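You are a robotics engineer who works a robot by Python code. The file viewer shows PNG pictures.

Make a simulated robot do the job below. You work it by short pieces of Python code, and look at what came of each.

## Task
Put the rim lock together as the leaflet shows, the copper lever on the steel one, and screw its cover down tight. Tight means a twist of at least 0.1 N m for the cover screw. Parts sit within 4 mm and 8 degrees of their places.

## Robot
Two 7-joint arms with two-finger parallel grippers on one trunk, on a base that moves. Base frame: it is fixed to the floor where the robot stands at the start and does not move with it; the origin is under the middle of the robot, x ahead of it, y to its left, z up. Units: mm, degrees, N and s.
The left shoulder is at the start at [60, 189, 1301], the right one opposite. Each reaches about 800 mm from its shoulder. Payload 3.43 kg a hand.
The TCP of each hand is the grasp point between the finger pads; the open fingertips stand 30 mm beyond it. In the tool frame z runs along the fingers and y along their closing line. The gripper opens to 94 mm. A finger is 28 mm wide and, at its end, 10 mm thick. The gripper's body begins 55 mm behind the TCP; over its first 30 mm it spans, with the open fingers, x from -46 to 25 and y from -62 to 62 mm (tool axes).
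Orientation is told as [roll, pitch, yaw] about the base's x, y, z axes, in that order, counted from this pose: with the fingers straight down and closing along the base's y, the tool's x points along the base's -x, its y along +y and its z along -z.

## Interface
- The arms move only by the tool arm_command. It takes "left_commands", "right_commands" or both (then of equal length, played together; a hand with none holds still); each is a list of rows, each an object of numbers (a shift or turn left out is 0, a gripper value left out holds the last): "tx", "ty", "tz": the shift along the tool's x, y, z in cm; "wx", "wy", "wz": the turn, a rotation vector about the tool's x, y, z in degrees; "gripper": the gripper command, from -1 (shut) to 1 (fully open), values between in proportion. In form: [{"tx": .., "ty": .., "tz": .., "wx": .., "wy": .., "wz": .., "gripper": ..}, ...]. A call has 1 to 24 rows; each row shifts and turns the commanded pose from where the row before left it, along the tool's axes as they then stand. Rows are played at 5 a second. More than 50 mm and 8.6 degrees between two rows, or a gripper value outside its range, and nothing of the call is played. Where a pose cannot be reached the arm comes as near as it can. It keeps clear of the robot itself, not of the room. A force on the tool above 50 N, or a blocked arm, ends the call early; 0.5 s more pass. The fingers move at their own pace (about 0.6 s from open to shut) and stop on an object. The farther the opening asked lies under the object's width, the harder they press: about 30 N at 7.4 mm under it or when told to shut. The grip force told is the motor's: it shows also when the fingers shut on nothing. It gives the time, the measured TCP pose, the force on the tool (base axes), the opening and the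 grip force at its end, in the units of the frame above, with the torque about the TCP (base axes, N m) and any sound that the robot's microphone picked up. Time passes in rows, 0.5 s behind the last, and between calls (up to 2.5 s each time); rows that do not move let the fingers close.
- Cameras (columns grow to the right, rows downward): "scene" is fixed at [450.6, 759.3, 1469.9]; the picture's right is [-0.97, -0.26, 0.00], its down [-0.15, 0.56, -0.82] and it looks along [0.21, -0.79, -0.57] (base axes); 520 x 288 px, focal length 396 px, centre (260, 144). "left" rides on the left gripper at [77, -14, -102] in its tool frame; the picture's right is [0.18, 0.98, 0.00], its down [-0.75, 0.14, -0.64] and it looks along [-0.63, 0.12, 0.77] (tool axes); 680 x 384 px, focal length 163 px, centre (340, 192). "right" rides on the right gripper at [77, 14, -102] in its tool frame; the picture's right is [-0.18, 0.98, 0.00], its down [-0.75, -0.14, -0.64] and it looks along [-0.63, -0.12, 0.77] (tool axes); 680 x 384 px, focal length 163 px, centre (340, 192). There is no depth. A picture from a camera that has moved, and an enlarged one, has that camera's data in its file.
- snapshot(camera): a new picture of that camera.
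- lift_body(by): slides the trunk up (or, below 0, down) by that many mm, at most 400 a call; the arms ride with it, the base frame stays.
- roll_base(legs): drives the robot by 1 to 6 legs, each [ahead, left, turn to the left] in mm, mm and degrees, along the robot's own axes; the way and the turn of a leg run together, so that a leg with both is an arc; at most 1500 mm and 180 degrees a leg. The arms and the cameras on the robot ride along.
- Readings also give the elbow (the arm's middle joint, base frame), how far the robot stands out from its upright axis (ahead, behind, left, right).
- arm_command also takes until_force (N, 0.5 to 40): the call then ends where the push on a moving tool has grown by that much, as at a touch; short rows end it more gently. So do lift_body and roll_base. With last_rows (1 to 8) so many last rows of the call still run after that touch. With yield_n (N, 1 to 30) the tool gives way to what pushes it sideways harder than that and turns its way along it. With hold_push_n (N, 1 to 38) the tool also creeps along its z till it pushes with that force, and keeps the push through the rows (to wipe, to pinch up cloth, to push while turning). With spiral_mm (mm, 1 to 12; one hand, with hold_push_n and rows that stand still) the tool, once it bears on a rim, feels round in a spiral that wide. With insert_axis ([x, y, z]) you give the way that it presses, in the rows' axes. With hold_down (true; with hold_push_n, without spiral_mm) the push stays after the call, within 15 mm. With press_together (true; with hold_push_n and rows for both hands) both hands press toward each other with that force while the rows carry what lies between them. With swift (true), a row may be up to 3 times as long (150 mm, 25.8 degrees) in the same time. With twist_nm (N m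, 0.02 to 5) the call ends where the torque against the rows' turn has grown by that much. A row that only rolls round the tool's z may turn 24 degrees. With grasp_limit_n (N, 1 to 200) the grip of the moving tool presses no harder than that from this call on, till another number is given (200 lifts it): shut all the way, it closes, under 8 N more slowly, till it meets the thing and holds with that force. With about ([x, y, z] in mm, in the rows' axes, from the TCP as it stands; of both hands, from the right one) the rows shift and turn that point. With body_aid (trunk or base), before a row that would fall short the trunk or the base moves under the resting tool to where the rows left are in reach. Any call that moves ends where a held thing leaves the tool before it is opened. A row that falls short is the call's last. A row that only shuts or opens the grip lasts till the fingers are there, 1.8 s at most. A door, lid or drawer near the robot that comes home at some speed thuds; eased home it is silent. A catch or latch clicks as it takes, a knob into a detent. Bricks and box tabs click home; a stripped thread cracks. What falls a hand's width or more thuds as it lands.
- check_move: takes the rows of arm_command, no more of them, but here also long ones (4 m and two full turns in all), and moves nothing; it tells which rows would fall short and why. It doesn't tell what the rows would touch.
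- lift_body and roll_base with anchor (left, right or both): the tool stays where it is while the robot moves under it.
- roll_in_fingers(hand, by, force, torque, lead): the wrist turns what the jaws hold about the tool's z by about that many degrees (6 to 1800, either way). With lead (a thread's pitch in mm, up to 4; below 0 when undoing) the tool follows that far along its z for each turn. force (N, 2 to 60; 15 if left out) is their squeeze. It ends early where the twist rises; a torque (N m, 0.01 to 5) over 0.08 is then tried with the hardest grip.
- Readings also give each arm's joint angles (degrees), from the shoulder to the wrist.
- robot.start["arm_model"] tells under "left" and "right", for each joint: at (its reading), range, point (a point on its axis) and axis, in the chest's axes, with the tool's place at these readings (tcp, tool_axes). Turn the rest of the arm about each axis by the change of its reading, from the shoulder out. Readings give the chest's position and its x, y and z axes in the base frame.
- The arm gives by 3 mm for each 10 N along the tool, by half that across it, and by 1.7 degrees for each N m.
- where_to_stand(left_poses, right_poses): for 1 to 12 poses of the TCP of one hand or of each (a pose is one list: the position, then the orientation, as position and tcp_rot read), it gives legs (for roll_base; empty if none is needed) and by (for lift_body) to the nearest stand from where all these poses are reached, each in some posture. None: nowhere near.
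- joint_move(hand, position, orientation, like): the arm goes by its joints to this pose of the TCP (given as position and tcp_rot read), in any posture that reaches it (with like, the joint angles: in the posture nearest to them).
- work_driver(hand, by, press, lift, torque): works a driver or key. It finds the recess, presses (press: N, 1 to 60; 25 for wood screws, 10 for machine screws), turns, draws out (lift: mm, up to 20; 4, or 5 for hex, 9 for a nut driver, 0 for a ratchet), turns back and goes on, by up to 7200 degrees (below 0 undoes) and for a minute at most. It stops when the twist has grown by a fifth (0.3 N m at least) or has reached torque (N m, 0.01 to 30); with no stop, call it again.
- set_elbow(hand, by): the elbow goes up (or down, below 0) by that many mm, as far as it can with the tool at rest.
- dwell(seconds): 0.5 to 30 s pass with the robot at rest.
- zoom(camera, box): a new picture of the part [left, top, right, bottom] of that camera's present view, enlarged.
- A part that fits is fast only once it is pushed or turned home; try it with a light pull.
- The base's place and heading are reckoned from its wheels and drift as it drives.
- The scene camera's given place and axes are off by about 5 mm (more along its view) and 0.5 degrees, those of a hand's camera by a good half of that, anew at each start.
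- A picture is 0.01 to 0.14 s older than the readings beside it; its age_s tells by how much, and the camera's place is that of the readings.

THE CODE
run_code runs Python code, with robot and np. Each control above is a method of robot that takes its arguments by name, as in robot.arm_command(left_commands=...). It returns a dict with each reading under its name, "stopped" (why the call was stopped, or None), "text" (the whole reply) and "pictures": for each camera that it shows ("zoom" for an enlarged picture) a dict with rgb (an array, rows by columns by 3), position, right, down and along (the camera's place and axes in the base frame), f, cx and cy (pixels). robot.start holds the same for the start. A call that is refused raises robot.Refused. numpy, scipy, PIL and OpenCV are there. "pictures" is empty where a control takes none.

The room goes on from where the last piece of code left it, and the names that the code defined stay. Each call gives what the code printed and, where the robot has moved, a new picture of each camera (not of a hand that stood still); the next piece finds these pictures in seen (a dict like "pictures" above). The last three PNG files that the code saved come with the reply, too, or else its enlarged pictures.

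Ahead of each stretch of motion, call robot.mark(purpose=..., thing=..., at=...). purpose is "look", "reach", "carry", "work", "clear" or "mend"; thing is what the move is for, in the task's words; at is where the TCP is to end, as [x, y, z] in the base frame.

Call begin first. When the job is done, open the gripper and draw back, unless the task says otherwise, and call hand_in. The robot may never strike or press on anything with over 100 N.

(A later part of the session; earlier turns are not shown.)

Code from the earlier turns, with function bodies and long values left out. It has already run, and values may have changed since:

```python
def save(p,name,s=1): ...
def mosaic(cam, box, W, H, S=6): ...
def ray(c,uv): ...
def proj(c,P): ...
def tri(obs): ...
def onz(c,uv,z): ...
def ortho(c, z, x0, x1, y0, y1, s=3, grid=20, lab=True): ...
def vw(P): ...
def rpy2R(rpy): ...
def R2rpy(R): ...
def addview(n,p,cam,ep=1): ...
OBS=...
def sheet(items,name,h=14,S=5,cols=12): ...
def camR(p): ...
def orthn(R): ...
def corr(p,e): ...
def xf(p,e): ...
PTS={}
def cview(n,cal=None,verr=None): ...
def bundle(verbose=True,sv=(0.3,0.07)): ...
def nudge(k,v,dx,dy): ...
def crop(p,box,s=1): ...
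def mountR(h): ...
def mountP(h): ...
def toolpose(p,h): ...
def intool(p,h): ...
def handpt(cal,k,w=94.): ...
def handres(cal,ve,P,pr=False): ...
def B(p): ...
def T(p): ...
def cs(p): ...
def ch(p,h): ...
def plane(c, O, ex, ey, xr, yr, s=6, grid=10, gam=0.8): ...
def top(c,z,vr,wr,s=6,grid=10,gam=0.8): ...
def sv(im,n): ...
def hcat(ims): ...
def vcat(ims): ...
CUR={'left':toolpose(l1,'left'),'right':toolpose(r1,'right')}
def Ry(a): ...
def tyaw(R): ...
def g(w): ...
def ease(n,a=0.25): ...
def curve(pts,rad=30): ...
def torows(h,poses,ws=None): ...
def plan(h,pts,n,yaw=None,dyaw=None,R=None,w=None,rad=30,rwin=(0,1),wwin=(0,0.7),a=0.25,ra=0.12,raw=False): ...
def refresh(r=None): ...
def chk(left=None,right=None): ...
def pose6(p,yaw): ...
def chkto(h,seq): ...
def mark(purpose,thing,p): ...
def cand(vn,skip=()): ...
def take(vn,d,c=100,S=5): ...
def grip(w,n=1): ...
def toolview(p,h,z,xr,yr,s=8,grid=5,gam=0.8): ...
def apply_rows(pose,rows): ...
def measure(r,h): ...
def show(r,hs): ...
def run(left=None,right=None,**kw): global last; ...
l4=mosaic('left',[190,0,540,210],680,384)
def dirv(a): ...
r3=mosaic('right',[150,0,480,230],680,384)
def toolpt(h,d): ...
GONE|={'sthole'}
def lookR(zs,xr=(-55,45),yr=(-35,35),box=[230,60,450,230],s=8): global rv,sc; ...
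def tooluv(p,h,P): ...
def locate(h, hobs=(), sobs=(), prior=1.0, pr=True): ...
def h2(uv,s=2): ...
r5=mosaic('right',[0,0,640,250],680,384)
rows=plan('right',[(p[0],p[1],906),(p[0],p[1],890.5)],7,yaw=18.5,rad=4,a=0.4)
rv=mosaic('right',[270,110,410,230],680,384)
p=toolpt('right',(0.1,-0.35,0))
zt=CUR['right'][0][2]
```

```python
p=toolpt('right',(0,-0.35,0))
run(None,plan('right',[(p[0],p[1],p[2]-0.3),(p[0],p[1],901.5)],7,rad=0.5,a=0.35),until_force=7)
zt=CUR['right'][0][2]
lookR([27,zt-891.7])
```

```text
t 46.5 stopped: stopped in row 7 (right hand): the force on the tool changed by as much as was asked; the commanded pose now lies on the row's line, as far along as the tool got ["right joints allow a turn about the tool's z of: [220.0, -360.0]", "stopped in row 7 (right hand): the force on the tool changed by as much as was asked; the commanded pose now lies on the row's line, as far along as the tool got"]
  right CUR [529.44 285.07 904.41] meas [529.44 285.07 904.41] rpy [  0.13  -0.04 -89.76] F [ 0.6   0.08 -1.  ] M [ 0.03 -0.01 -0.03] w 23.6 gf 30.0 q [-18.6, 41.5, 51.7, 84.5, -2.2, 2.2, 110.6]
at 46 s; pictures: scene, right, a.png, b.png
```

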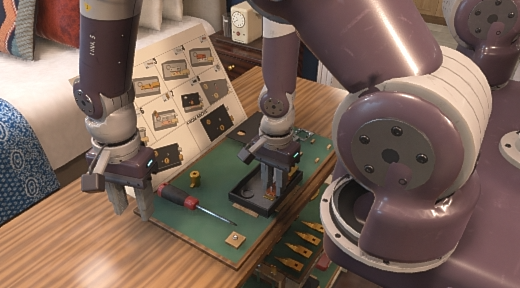

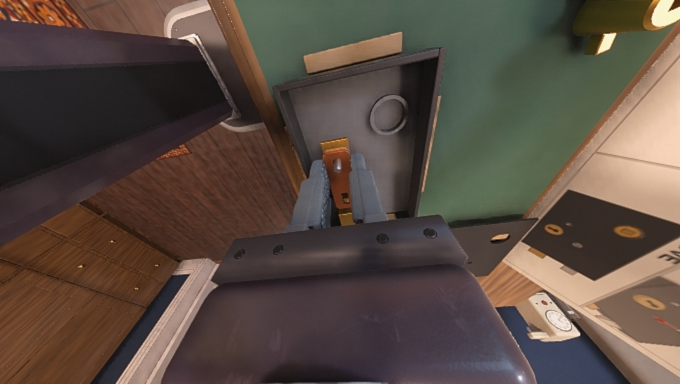

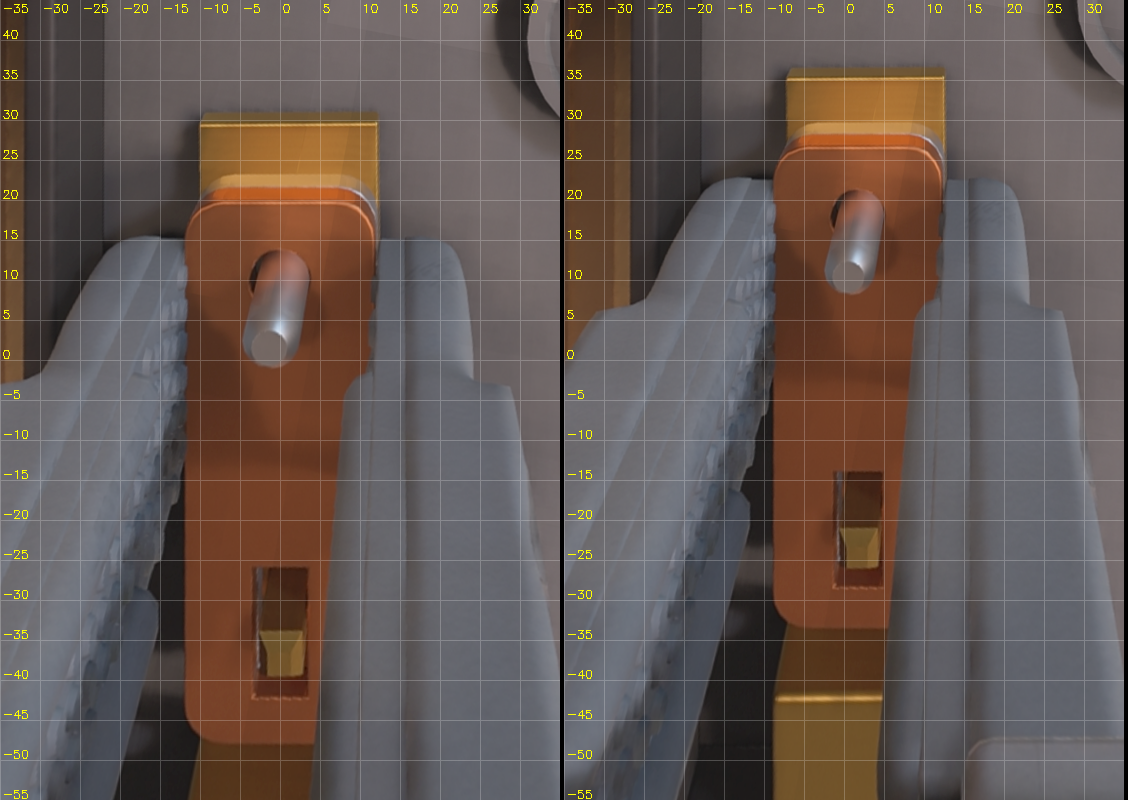

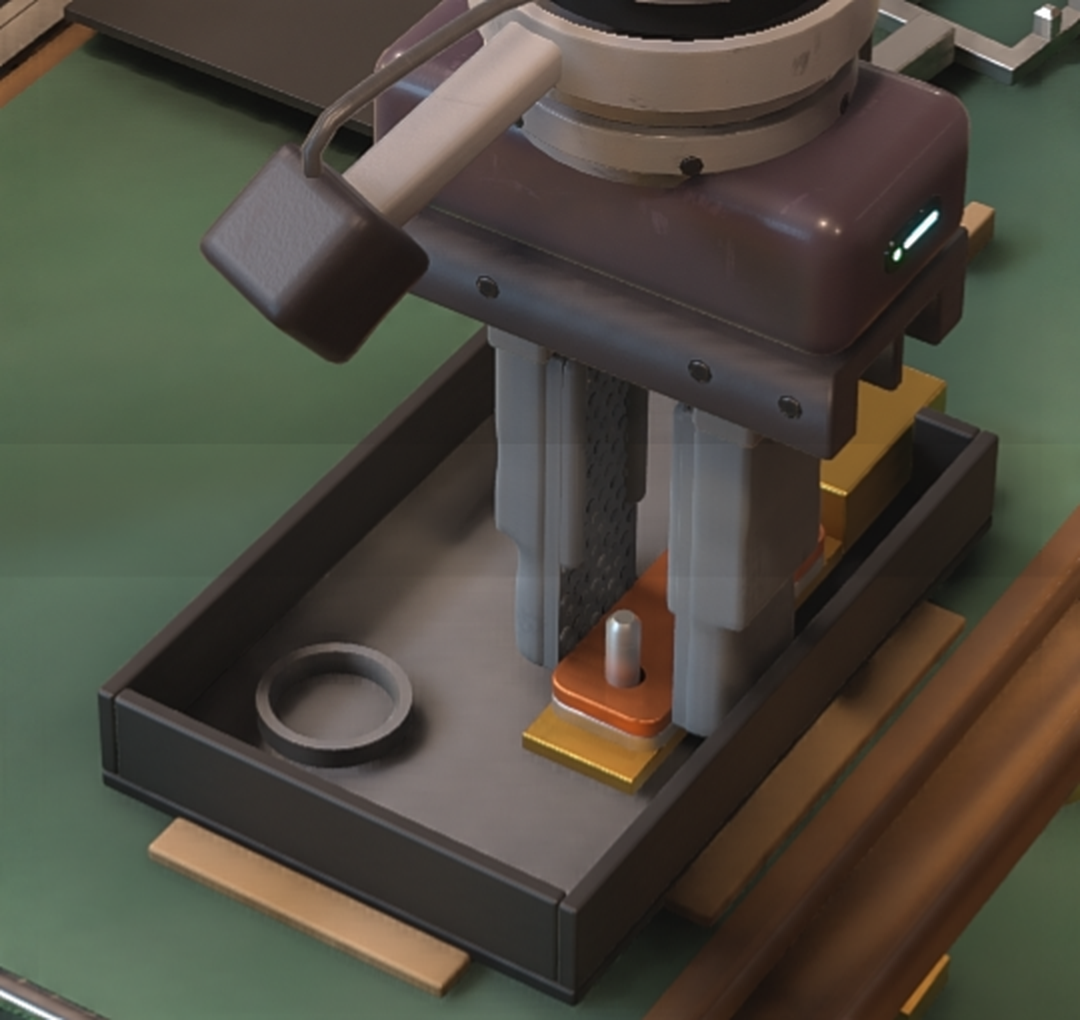

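```python
def f8(uv): return tuple((np.array(uv)+0.5)/0.8-0.5)
for k,uv in dict(FA=(517,107),FB=(674,449),FC=(317,361),covA=(499,667),covB=(1384,767),covD=(809,1049),covpin=(1088,856),covscr=(969,934)).items(): OBS[k]['r5']=f8(uv)
OBS['LH1']=dict(r5=f8((1081,391)),mat=(925,287),r2=(480,213));OBS['LH2']=dict(r5=f8((1098,501)),mat=(899,274),r2=(549,190))
OBS['LH3']=dict(r5=f8((1265,545)),mat=(860,301),r2=(506,10));OBS['LH4']=dict(r5=f8((1261,442)),mat=(888,314),r2=(436,37))
OBS['LT1']=dict(r5=f8((1366,450)),mat=(870,350));OBS['LT2']=dict(r5=f8((1362,542)),mat=(844,337))
OBS['cuhole']['r5']=tuple(tooluv(r5,'right',np.array([9.3,1.0,914.02-865.5])))
addview('r3',r3,'right');OBS['sthole']['r3']=tuple(tooluv(r3,'right',np.array([12.5,-0.8,912.98-865.6])))
addview('l4',l4,'left');OBS['pin']['l4']=tuple(tooluv(l4,'left',np.array([69.4,1.1,934.68-891.7])));OBS['boss']['l4']=tuple(tooluv(l4,'left',np.array([35.2,27.7,934.68-885])))
bundle(False,sv=(0.7,0.08))
for k in('FA','FB','FC','FD','LH1','LH2','LH3','LH4','LT1','LT2','pin','boss','ring','C1','C2','C3','C4','covA','covB','covC','covD','covpin','covscr','key','foltop','screw','matNL'):print(k,T(PTS[k]))
zf=PTS['FA'][2]
sv(vcat([top(cview('r2'),zf,(545,625),(5,195),8,5),top(cview('r5'),zf,(545,625),(5,195),8,5)]),'a.png')
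a=PTS['LH1'];e=PTS['LH4']-a;e[2]=0;e/=np.linalg.norm(e)
sv(vcat([plane(cview(v),[a[0],a[1],0],e,[0,0,1],(-140,45),(900,850),8,5) for v in('l0','r0')]),'b.png')
```

```text
scene [  2.66   3.36 -11.47  -0.28  -0.66  -0.4 ] +- [1.02 0.82 1.16 0.05 0.07 0.07]
left [-1.9   1.51 -3.71 -0.11  0.16 -0.02] +- [0.11 0.29 0.39 0.07 0.05 0.05]
right [ 0.22 -4.21 -1.64  0.11  0.04  0.09] +- [0.12 0.29 0.39 0.07 0.06 0.05]
odo [-4.19 -5.77 -0.01  0.   -0.    0.3 ] +- [0.86 0.82 0.1  0.01 0.01 0.08]
hand [ 24.12  39.31  21.58 -63.5   13.48   0.76] +- [0.22 0.13 0.08 0.39 0.12 0.1 ]
hand2 [  7.42  63.13 -48.45  30.01   0.     0.  ] +- [0.14 0.55 0.52 0.3  1.   1.  ]
mat rms 0.82  []
leaf rms 0.73  []
l0 rms 0.93 [-0.3  -0.21  1.04 -0.01  0.04 -0.  ] [('key', [0.0, 2.5])]
r0 rms 1.21 [ 0.03 -0.06 -0.58 -0.02  0.02  0.04] []
r1 rms 0.81 [-0.16  1.11 -0.48 -0.02  0.03 -0.07] []
l1 rms 0.65 [ 0.51  0.59  0.94 -0.07  0.11  0.03] []
l2 rms 0.59 [-0.36 -0.06  0.95  0.01 -0.02  0.05] []
r2 rms 0.60 [ 0.04 -0.42  0.51  0.01  0.01 -0.  ] []
r5 rms 0.51 [-0.4   0.26 -1.23  0.02 -0.06 -0.05] []
r3 rms 0.37 [-0.63  1.26  0.23 -0.04 -0.02 -0.01] []
l4 rms 0.37 [ 0.66 -0.4   0.02  0.02  0.02  0.  ] []
FA [568.92  66.43 865.53]
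FB [609.29  61.4  865.28]
FC [603.43  14.43 865.61]
FD [563.38  19.66 865.45]
LH1 [590.28 136.94 876.26]
LH2 [605.22 135.   876.23]
LH3 [608.2  160.5  876.79]
LH4 [593.51 162.17 876.43]
LT1 [594.73 174.67 864.62]
LT2 [609.35 172.62 864.21]
pin [530.98 295.07 891.2 ]
boss [557.56 261.08 884.91]
ring [576.67 323.24 869.55]
C1 [501.67 358.62 884.43]
C2 [604.53 358.63 884.41]
C3 [604.68 203.37 884.33]
C4 [502.26 203.94 884.5 ]
covA [646.53  21.55 877.89]
covB [646.29 177.11 877.94]
covC [749.84 177.21 877.85]
covD [749.99  21.52 877.96]
covpin [676.25 113.19 877.81]
covscr [702.65  79.33 877.97]
key [668.84  88.91 886.85]
foltop [698.66 358.2  895.04]
screw [520.87 445.83 875.82]
matNL [488.78 487.55 861.12]
at 46 s; pictures: a.png, b.png
```

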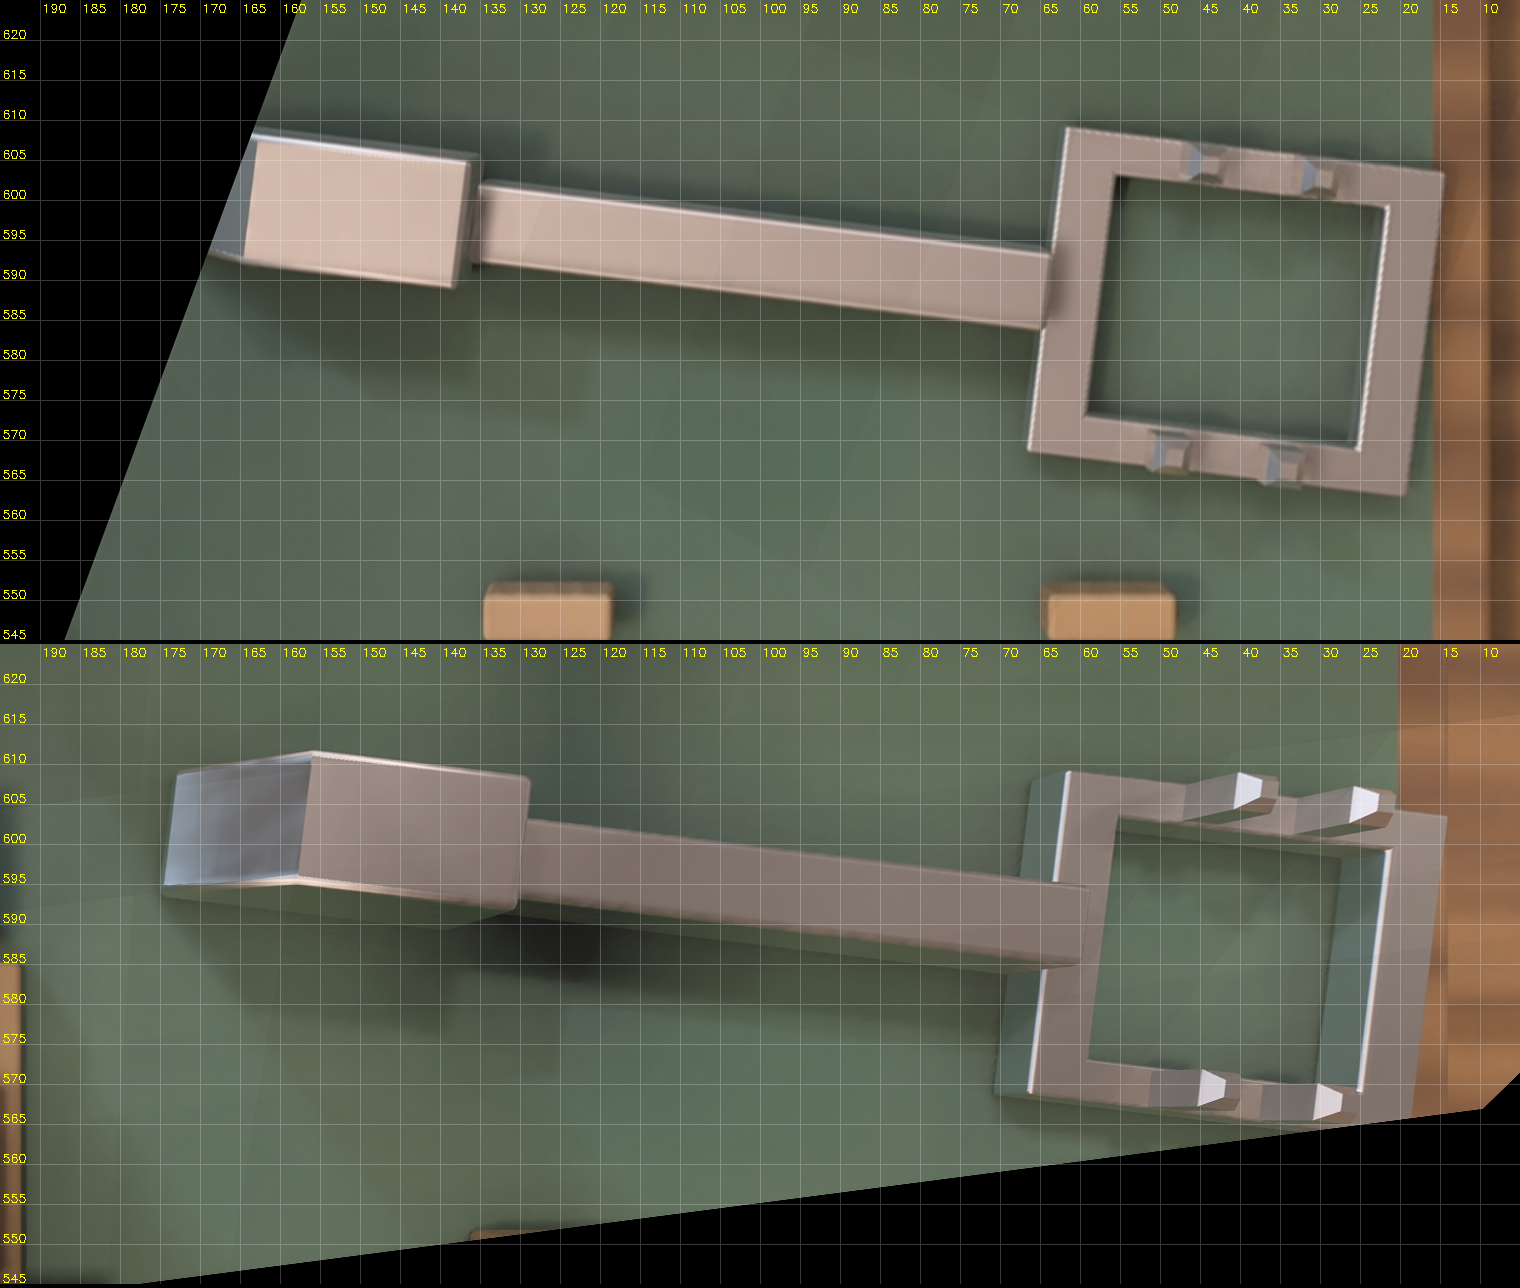

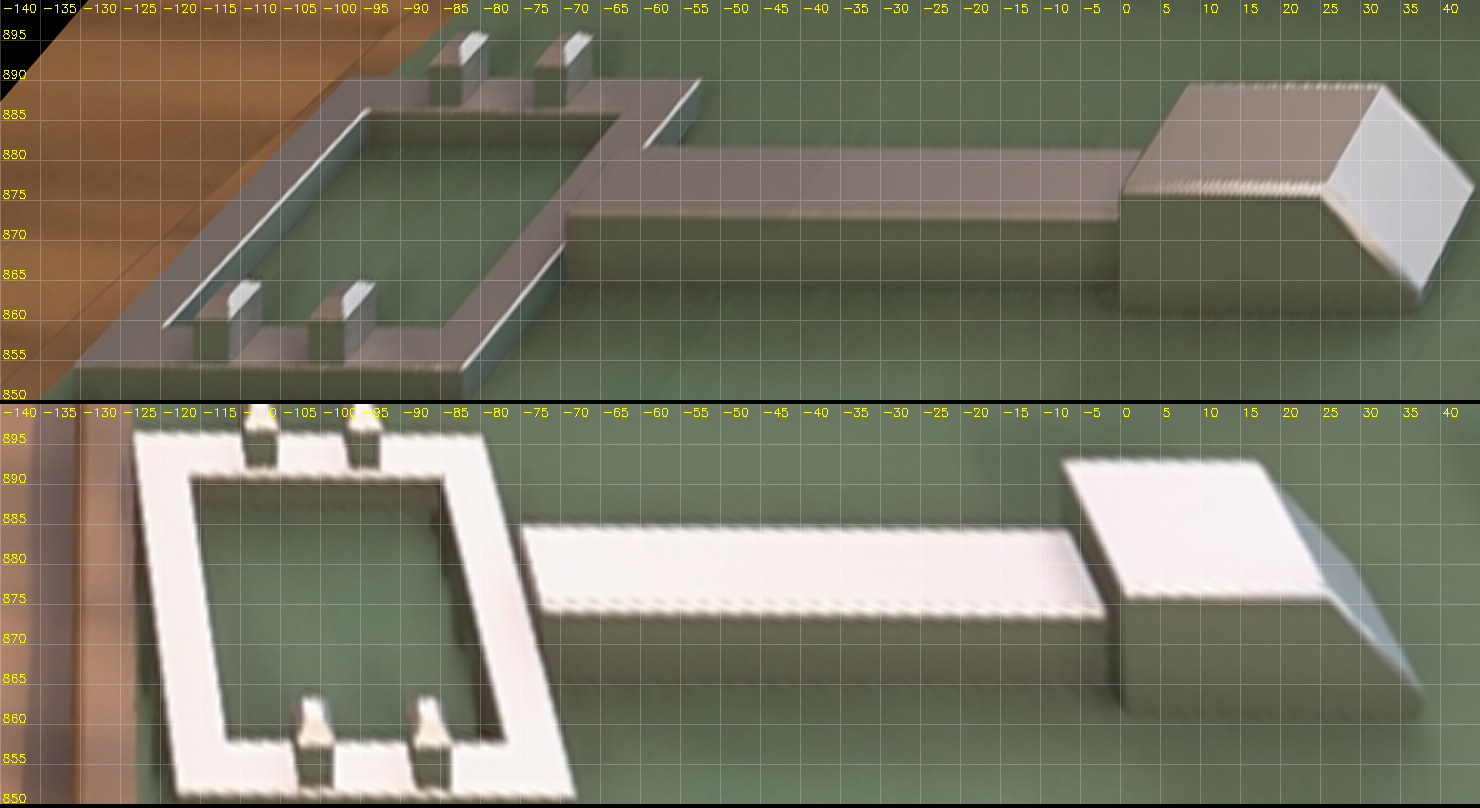

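```python
GONE|={'cuhole'}
CUR['right']=(B((530.3,284.7,903.6)),CUR['right'][1])
p=T(CUR['right'][0]);gs=np.array([586.25,40.5,0])+99*dirv(83.1)
mark('clear','copper lever',(p[0],p[1],935))
run(None,grip(27.5))
mark('reach','latch',(gs[0],gs[1],895))
R0c=CUR['right'][1];keep=CUR['right']
up=[(B((p[0],p[1],z)),R0c) for z in(908,918,930)]
CUR['right']=up[-1]
c=curve([up[-1][0],B((p[0],p[1],962)),B((gs[0],gs[1],962)),B((gs[0],gs[1],920))],32)
n=21;vv=np.minimum(1,(n-np.arange(n)-0.5)/5);u=np.cumsum(vv)/vv.sum()
vr=np.ones(n);vr[0]=0.7;vr[-1]=0.6;ur=np.cumsum(vr)/vr.sum();y0=tyaw(R0c)
poses=up+[(c(a),Ry(y0+(83.1-y0)*b)) for a,b in zip(u,ur)]
CUR['right']=keep
rows=torows('right',poses);print(max(abs(r_['wz']) for r_ in rows))
run(None,rows)
zt=CUR['right'][0][2]
lookR([zt-876.4,zt-865.5],xr=(-45,110),yr=(-30,30),box=[230,0,450,230],s=7)
```

```text
t 47.4 stopped: None ["right joints allow a turn about the tool's z of: [220.0, -360.0]"]
  right CUR [530.14 284.78 903.39] meas [529.76 284.95 902.9 ] rpy [  0.11  -0.02 -90.12] F [ 0.25 -0.13  0.2 ] M [-0.04  0.01 -0.01] w 27.4 gf 0.0 q [-18.5, 41.7, 51.5, 84.4, -1.8, 2.2, 110.4]
8.524197179584572
t 52.8 stopped: None ["right joints allow a turn about the tool's z of: [260.0, -80.0]"]
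  right CUR [597.85 138.25 919.74] meas [597.15 137.   919.14] rpy [ 0.11 -0.01 82.98] F [-0.57  0.14  0.3 ] M [-0.    0.01  0.01] w 27.4 gf 0.0 q [7.8, 46.0, 42.3, 80.0, 0.3, 11.6, -91.0]
at 53 s; pictures: scene, right, a.png, b.png
```

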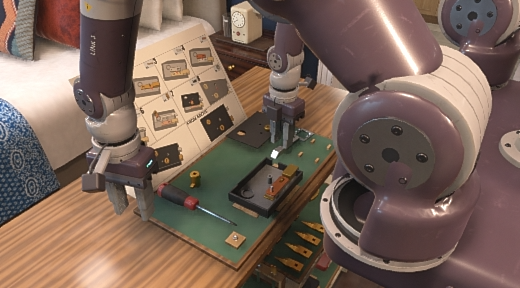

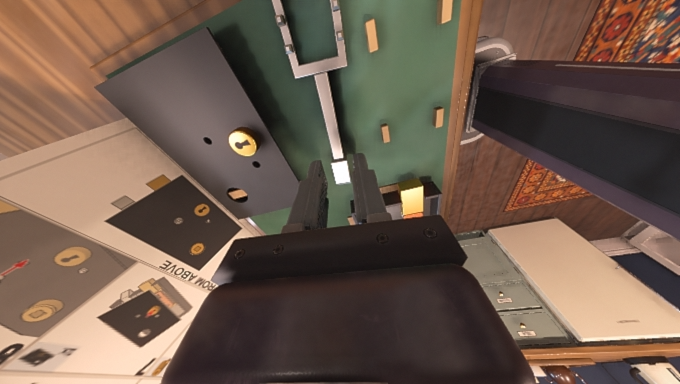

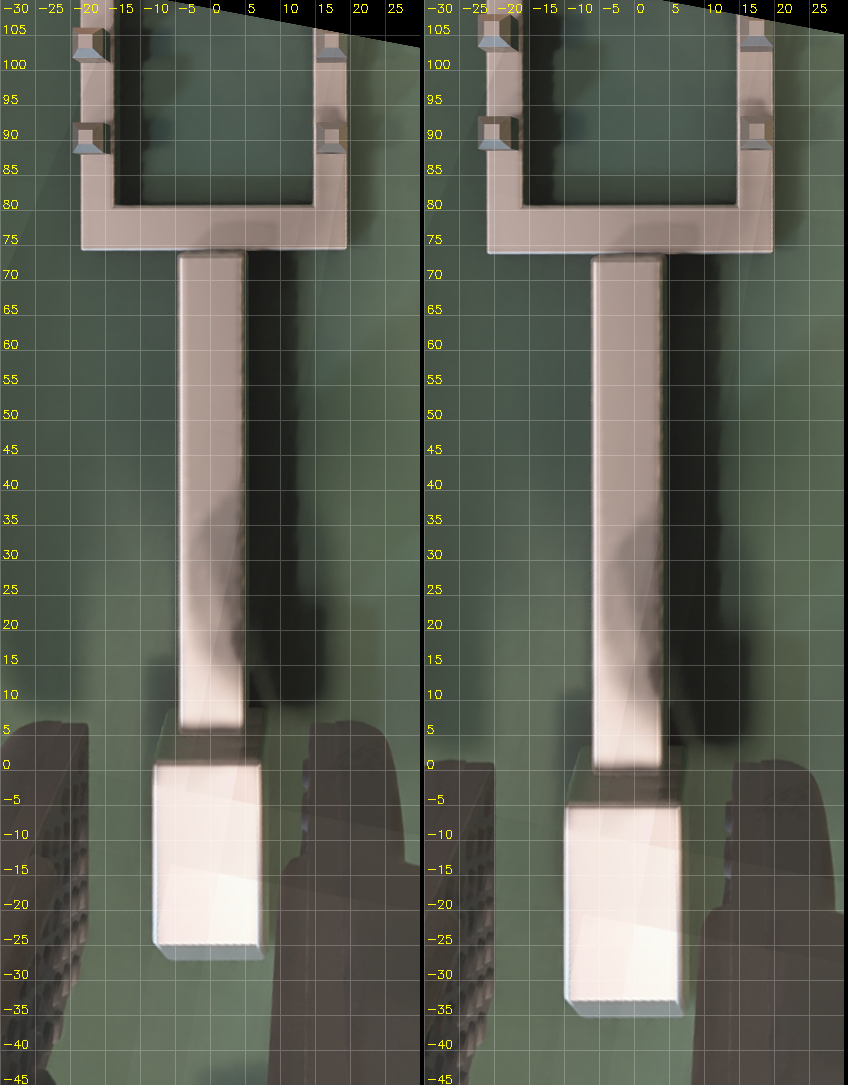

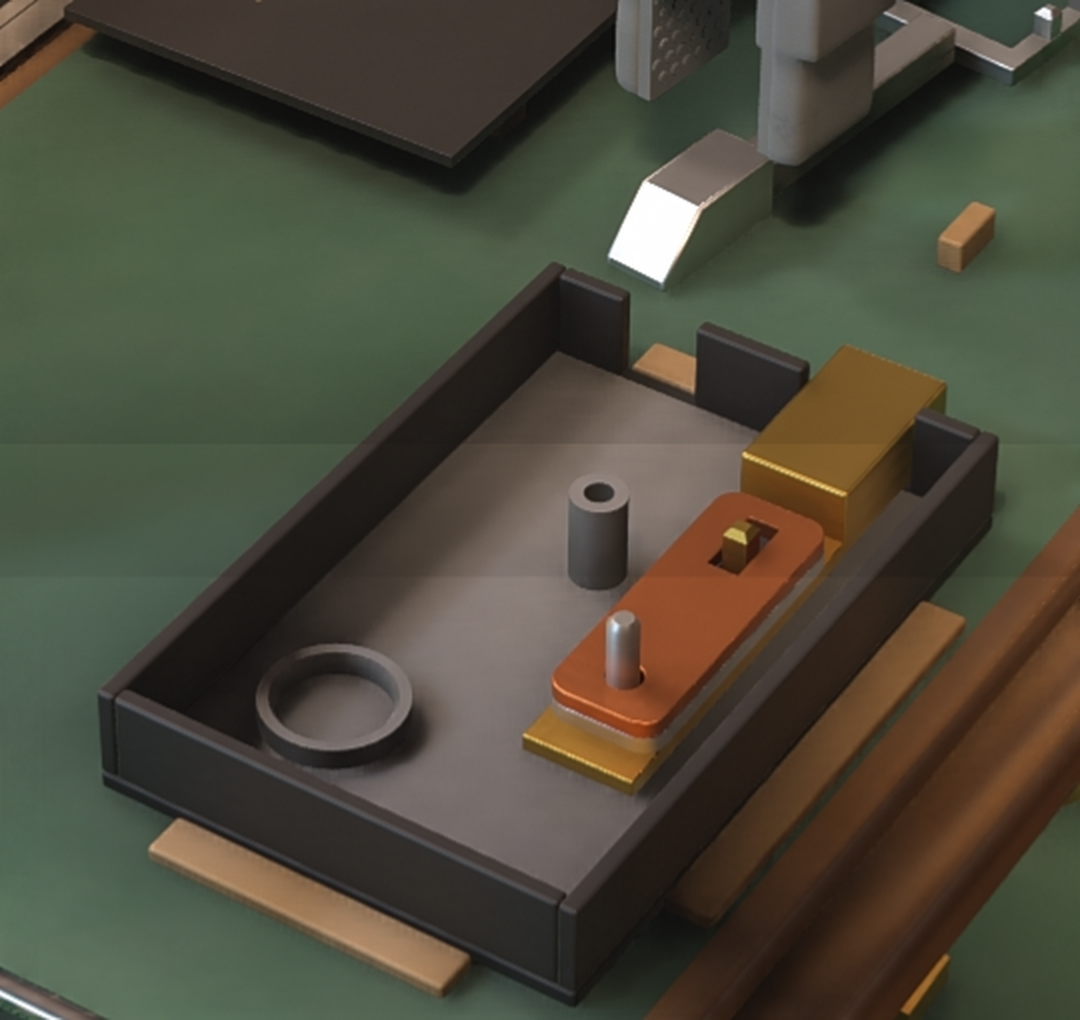

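```python
r6=mosaic('right',[80,0,460,240],680,384);addview('r6',r6,'right')
p=toolpt('right',(-1.6,-0.35,0))
run(None,plan('right',[(p[0],p[1],895)],5,yaw=83.1,a=0.4)+grip(0))
zt=CUR['right'][0][2];ZL=zt-865.4
lookR([zt-876.4,ZL],xr=(-45,110),yr=(-30,30),box=[230,0,450,230],s=7)
# case as it stands now
sv(hcat([top(cs(sc),869.6,(555,600),(300,345),10,5),top(cs(sc),884.5,(555,610),(190,220),10,5),top(cs(sc),884.9,(545,570),(250,275),10,5)]),'b.png')
```

```text
t 54.6 stopped: None ["right joints allow a turn about the tool's z of: [260.0, -80.0]"]
  right CUR [598.2  140.01 894.85] meas [597.77 140.53 894.49] rpy [ 0.22 -0.02 82.93] F [0.11 0.66 0.6 ] M [-0.01 -0.    0.02] w 15.2 gf 30.1 q [7.3, 50.8, 42.2, 76.5, 0.4, 10.5, -90.5]
at 55 s; pictures: scene, right, a.png, b.png
```

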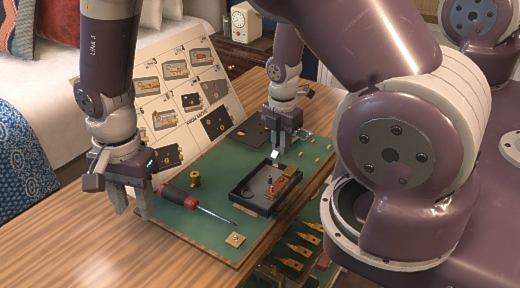

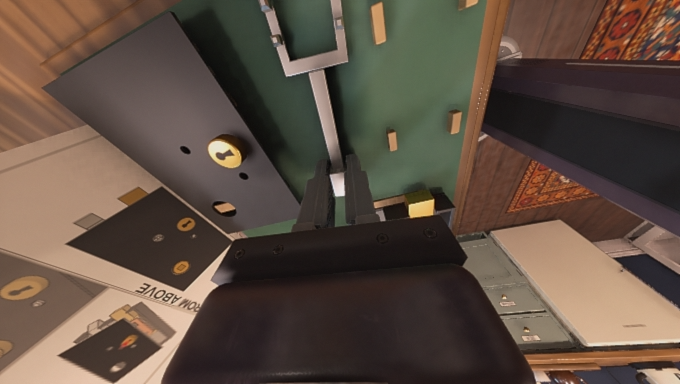

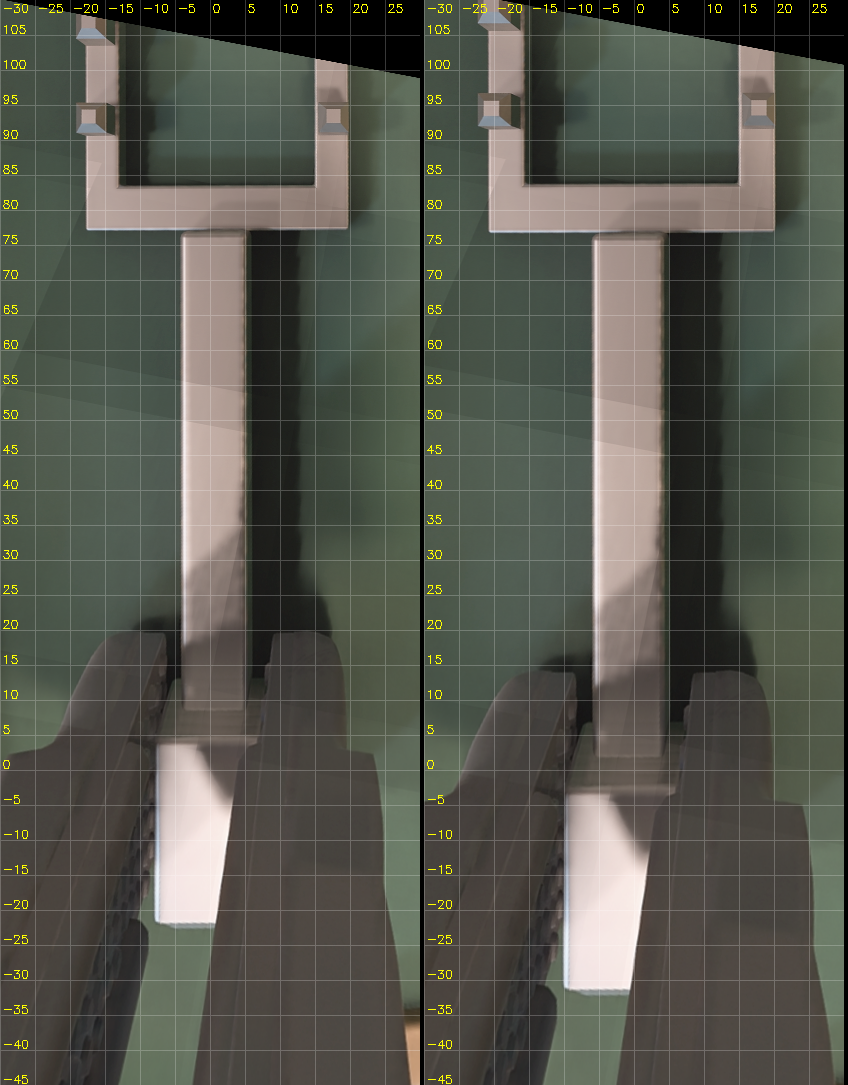

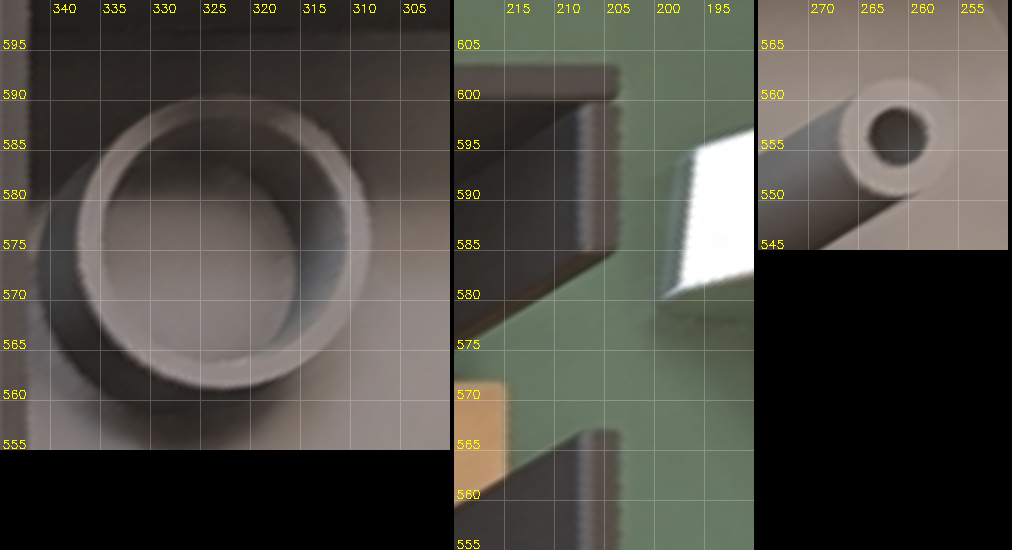

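```python
GONE|={'FA','FB','FC','FD','LH1','LH2','LH3','LH4','LT1','LT2'}
p=T(CUR['right'][0]);R0c=CUR['right'][1]
mark('carry','latch',(576,223,898.5))
up=[(B((p[0],p[1],z)),R0c) for z in(899,909,922)]
c=curve([up[-1][0],B((p[0],p[1],955)),B((576,223.2,955)),B((576,223.2,923))],28)
y0=tyaw(R0c)
poses=up+[(c(a),Ry(y0+(-90-y0)*b)) for a,b in zip(u,ur)]
run(None,torows('right',poses))
zt=CUR['right'][0][2]
lookR([ZL,zt-869.6,zt-884.6],xr=(-45,115),yr=(-50,35),box=[180,0,450,240],s=7)
```

```text
t 59.8 stopped: None ["right joints allow a turn about the tool's z of: [70.0, -270.0]"]
  right CUR [575.69 223.23 923.04] meas [574.97 223.31 923.14] rpy [  0.19  -0.09 -90.08] F [ 0.67 -1.15  0.3 ] M [-0.01  0.01  0.01] w 15.2 gf 30.1 q [-6.3, 42.1, 45.8, 84.1, -1.5, 7.7, 98.0]
at 60 s; pictures: scene, right, a.png, b.png
```

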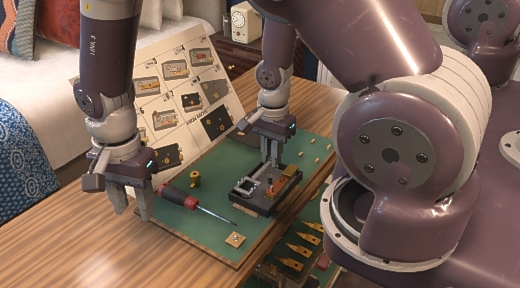

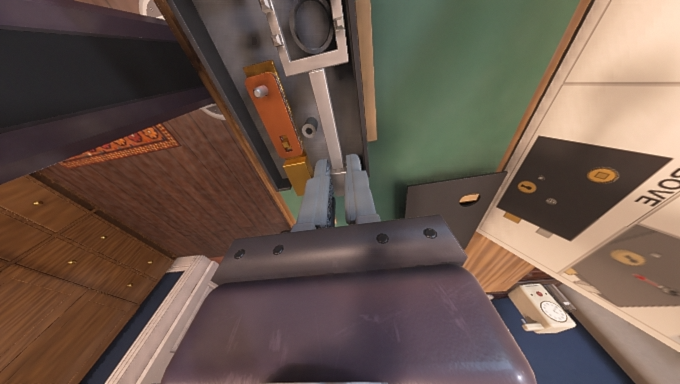

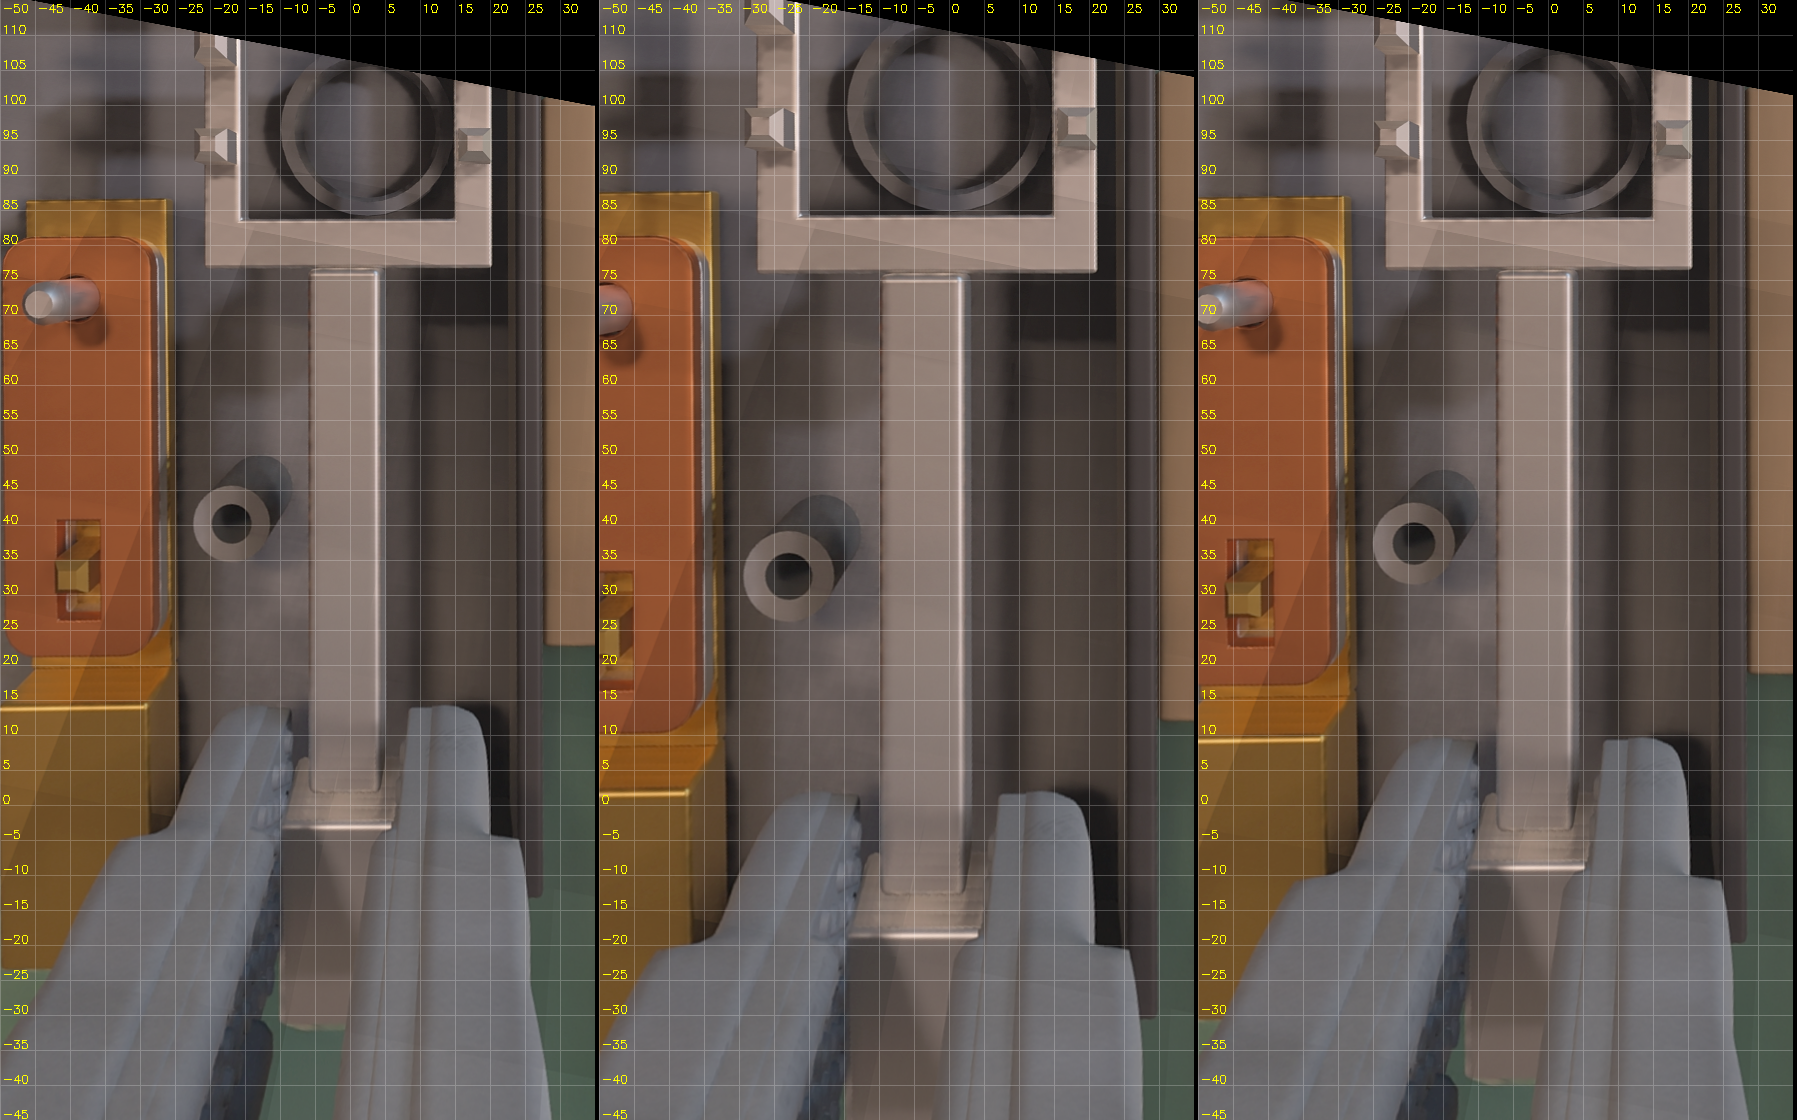

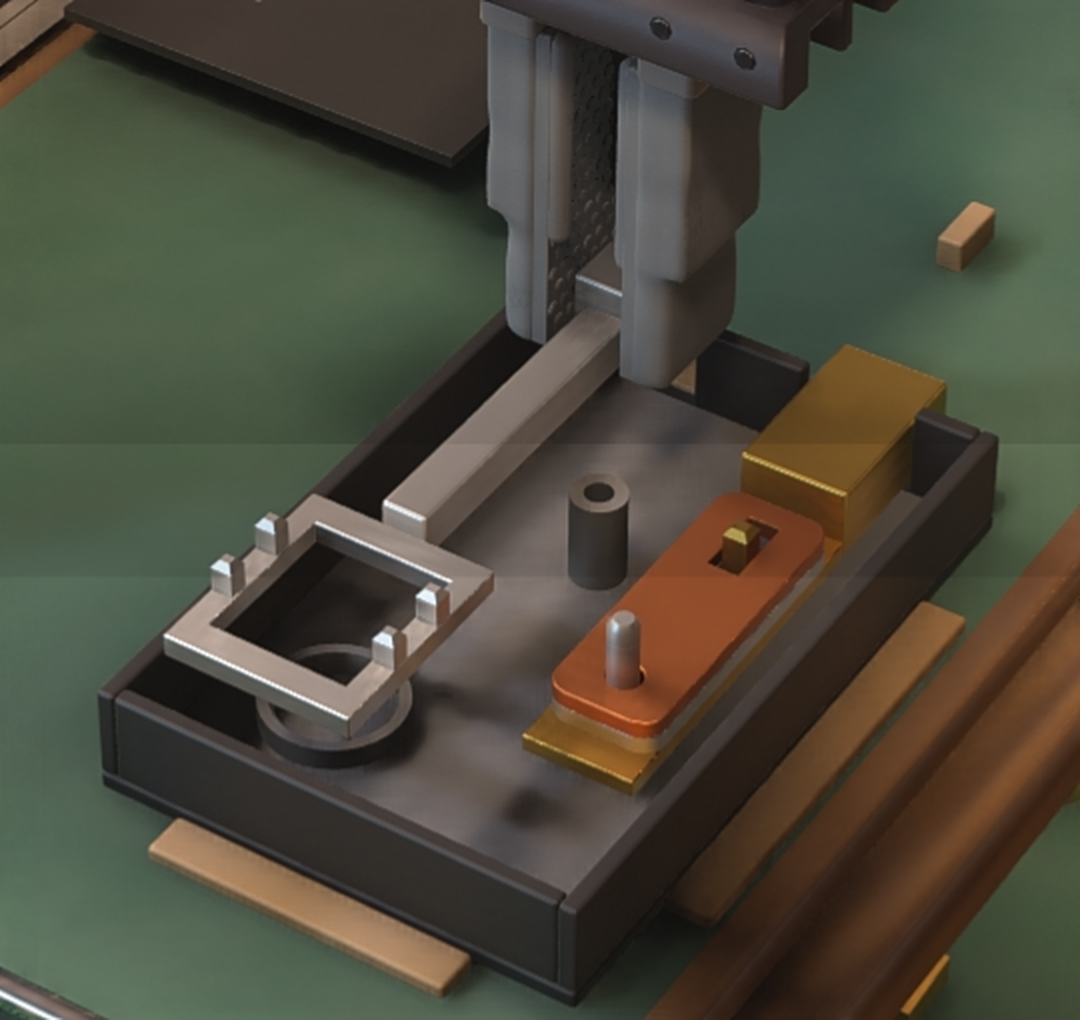

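```python
p=toolpt('right',(0,0.55,0))
run(None,plan('right',[(p[0],p[1],922),(p[0],p[1],897)],9,yaw=tyaw(CUR['right'][1])+0.12,rwin=(0,0.3),rad=1,a=0.35),until_force=5)
zt=CUR['right'][0][2]
lookR([ZL,zt-869.6,zt-884.6],xr=(-45,115),yr=(-50,35),box=[180,0,450,240],s=7)
```

```text
t 61.1 stopped: stopped in row 4 (right hand): the force on the tool changed by as much as was asked; the commanded pose now lies on the row's line, as far along as the tool got ["right joints allow a turn about the tool's z of: [70.0, -270.0]", "stopped in row 4 (right hand): the force on the tool changed by as much as was asked; the commanded pose now lies on the row's line, as far along as the tool got"]
  right CUR [575.98 224.04 917.37] meas [575.98 224.04 917.37] rpy [  0.12  -0.06 -89.93] F [-1.22 -0.8  -1.7 ] M [-0.03  0.01 -0.03] w 15.2 gf 29.2 q [-6.4, 43.1, 45.7, 83.3, -1.4, 7.6, 97.8]
at 61 s; pictures: scene, right, a.png, b.png
```

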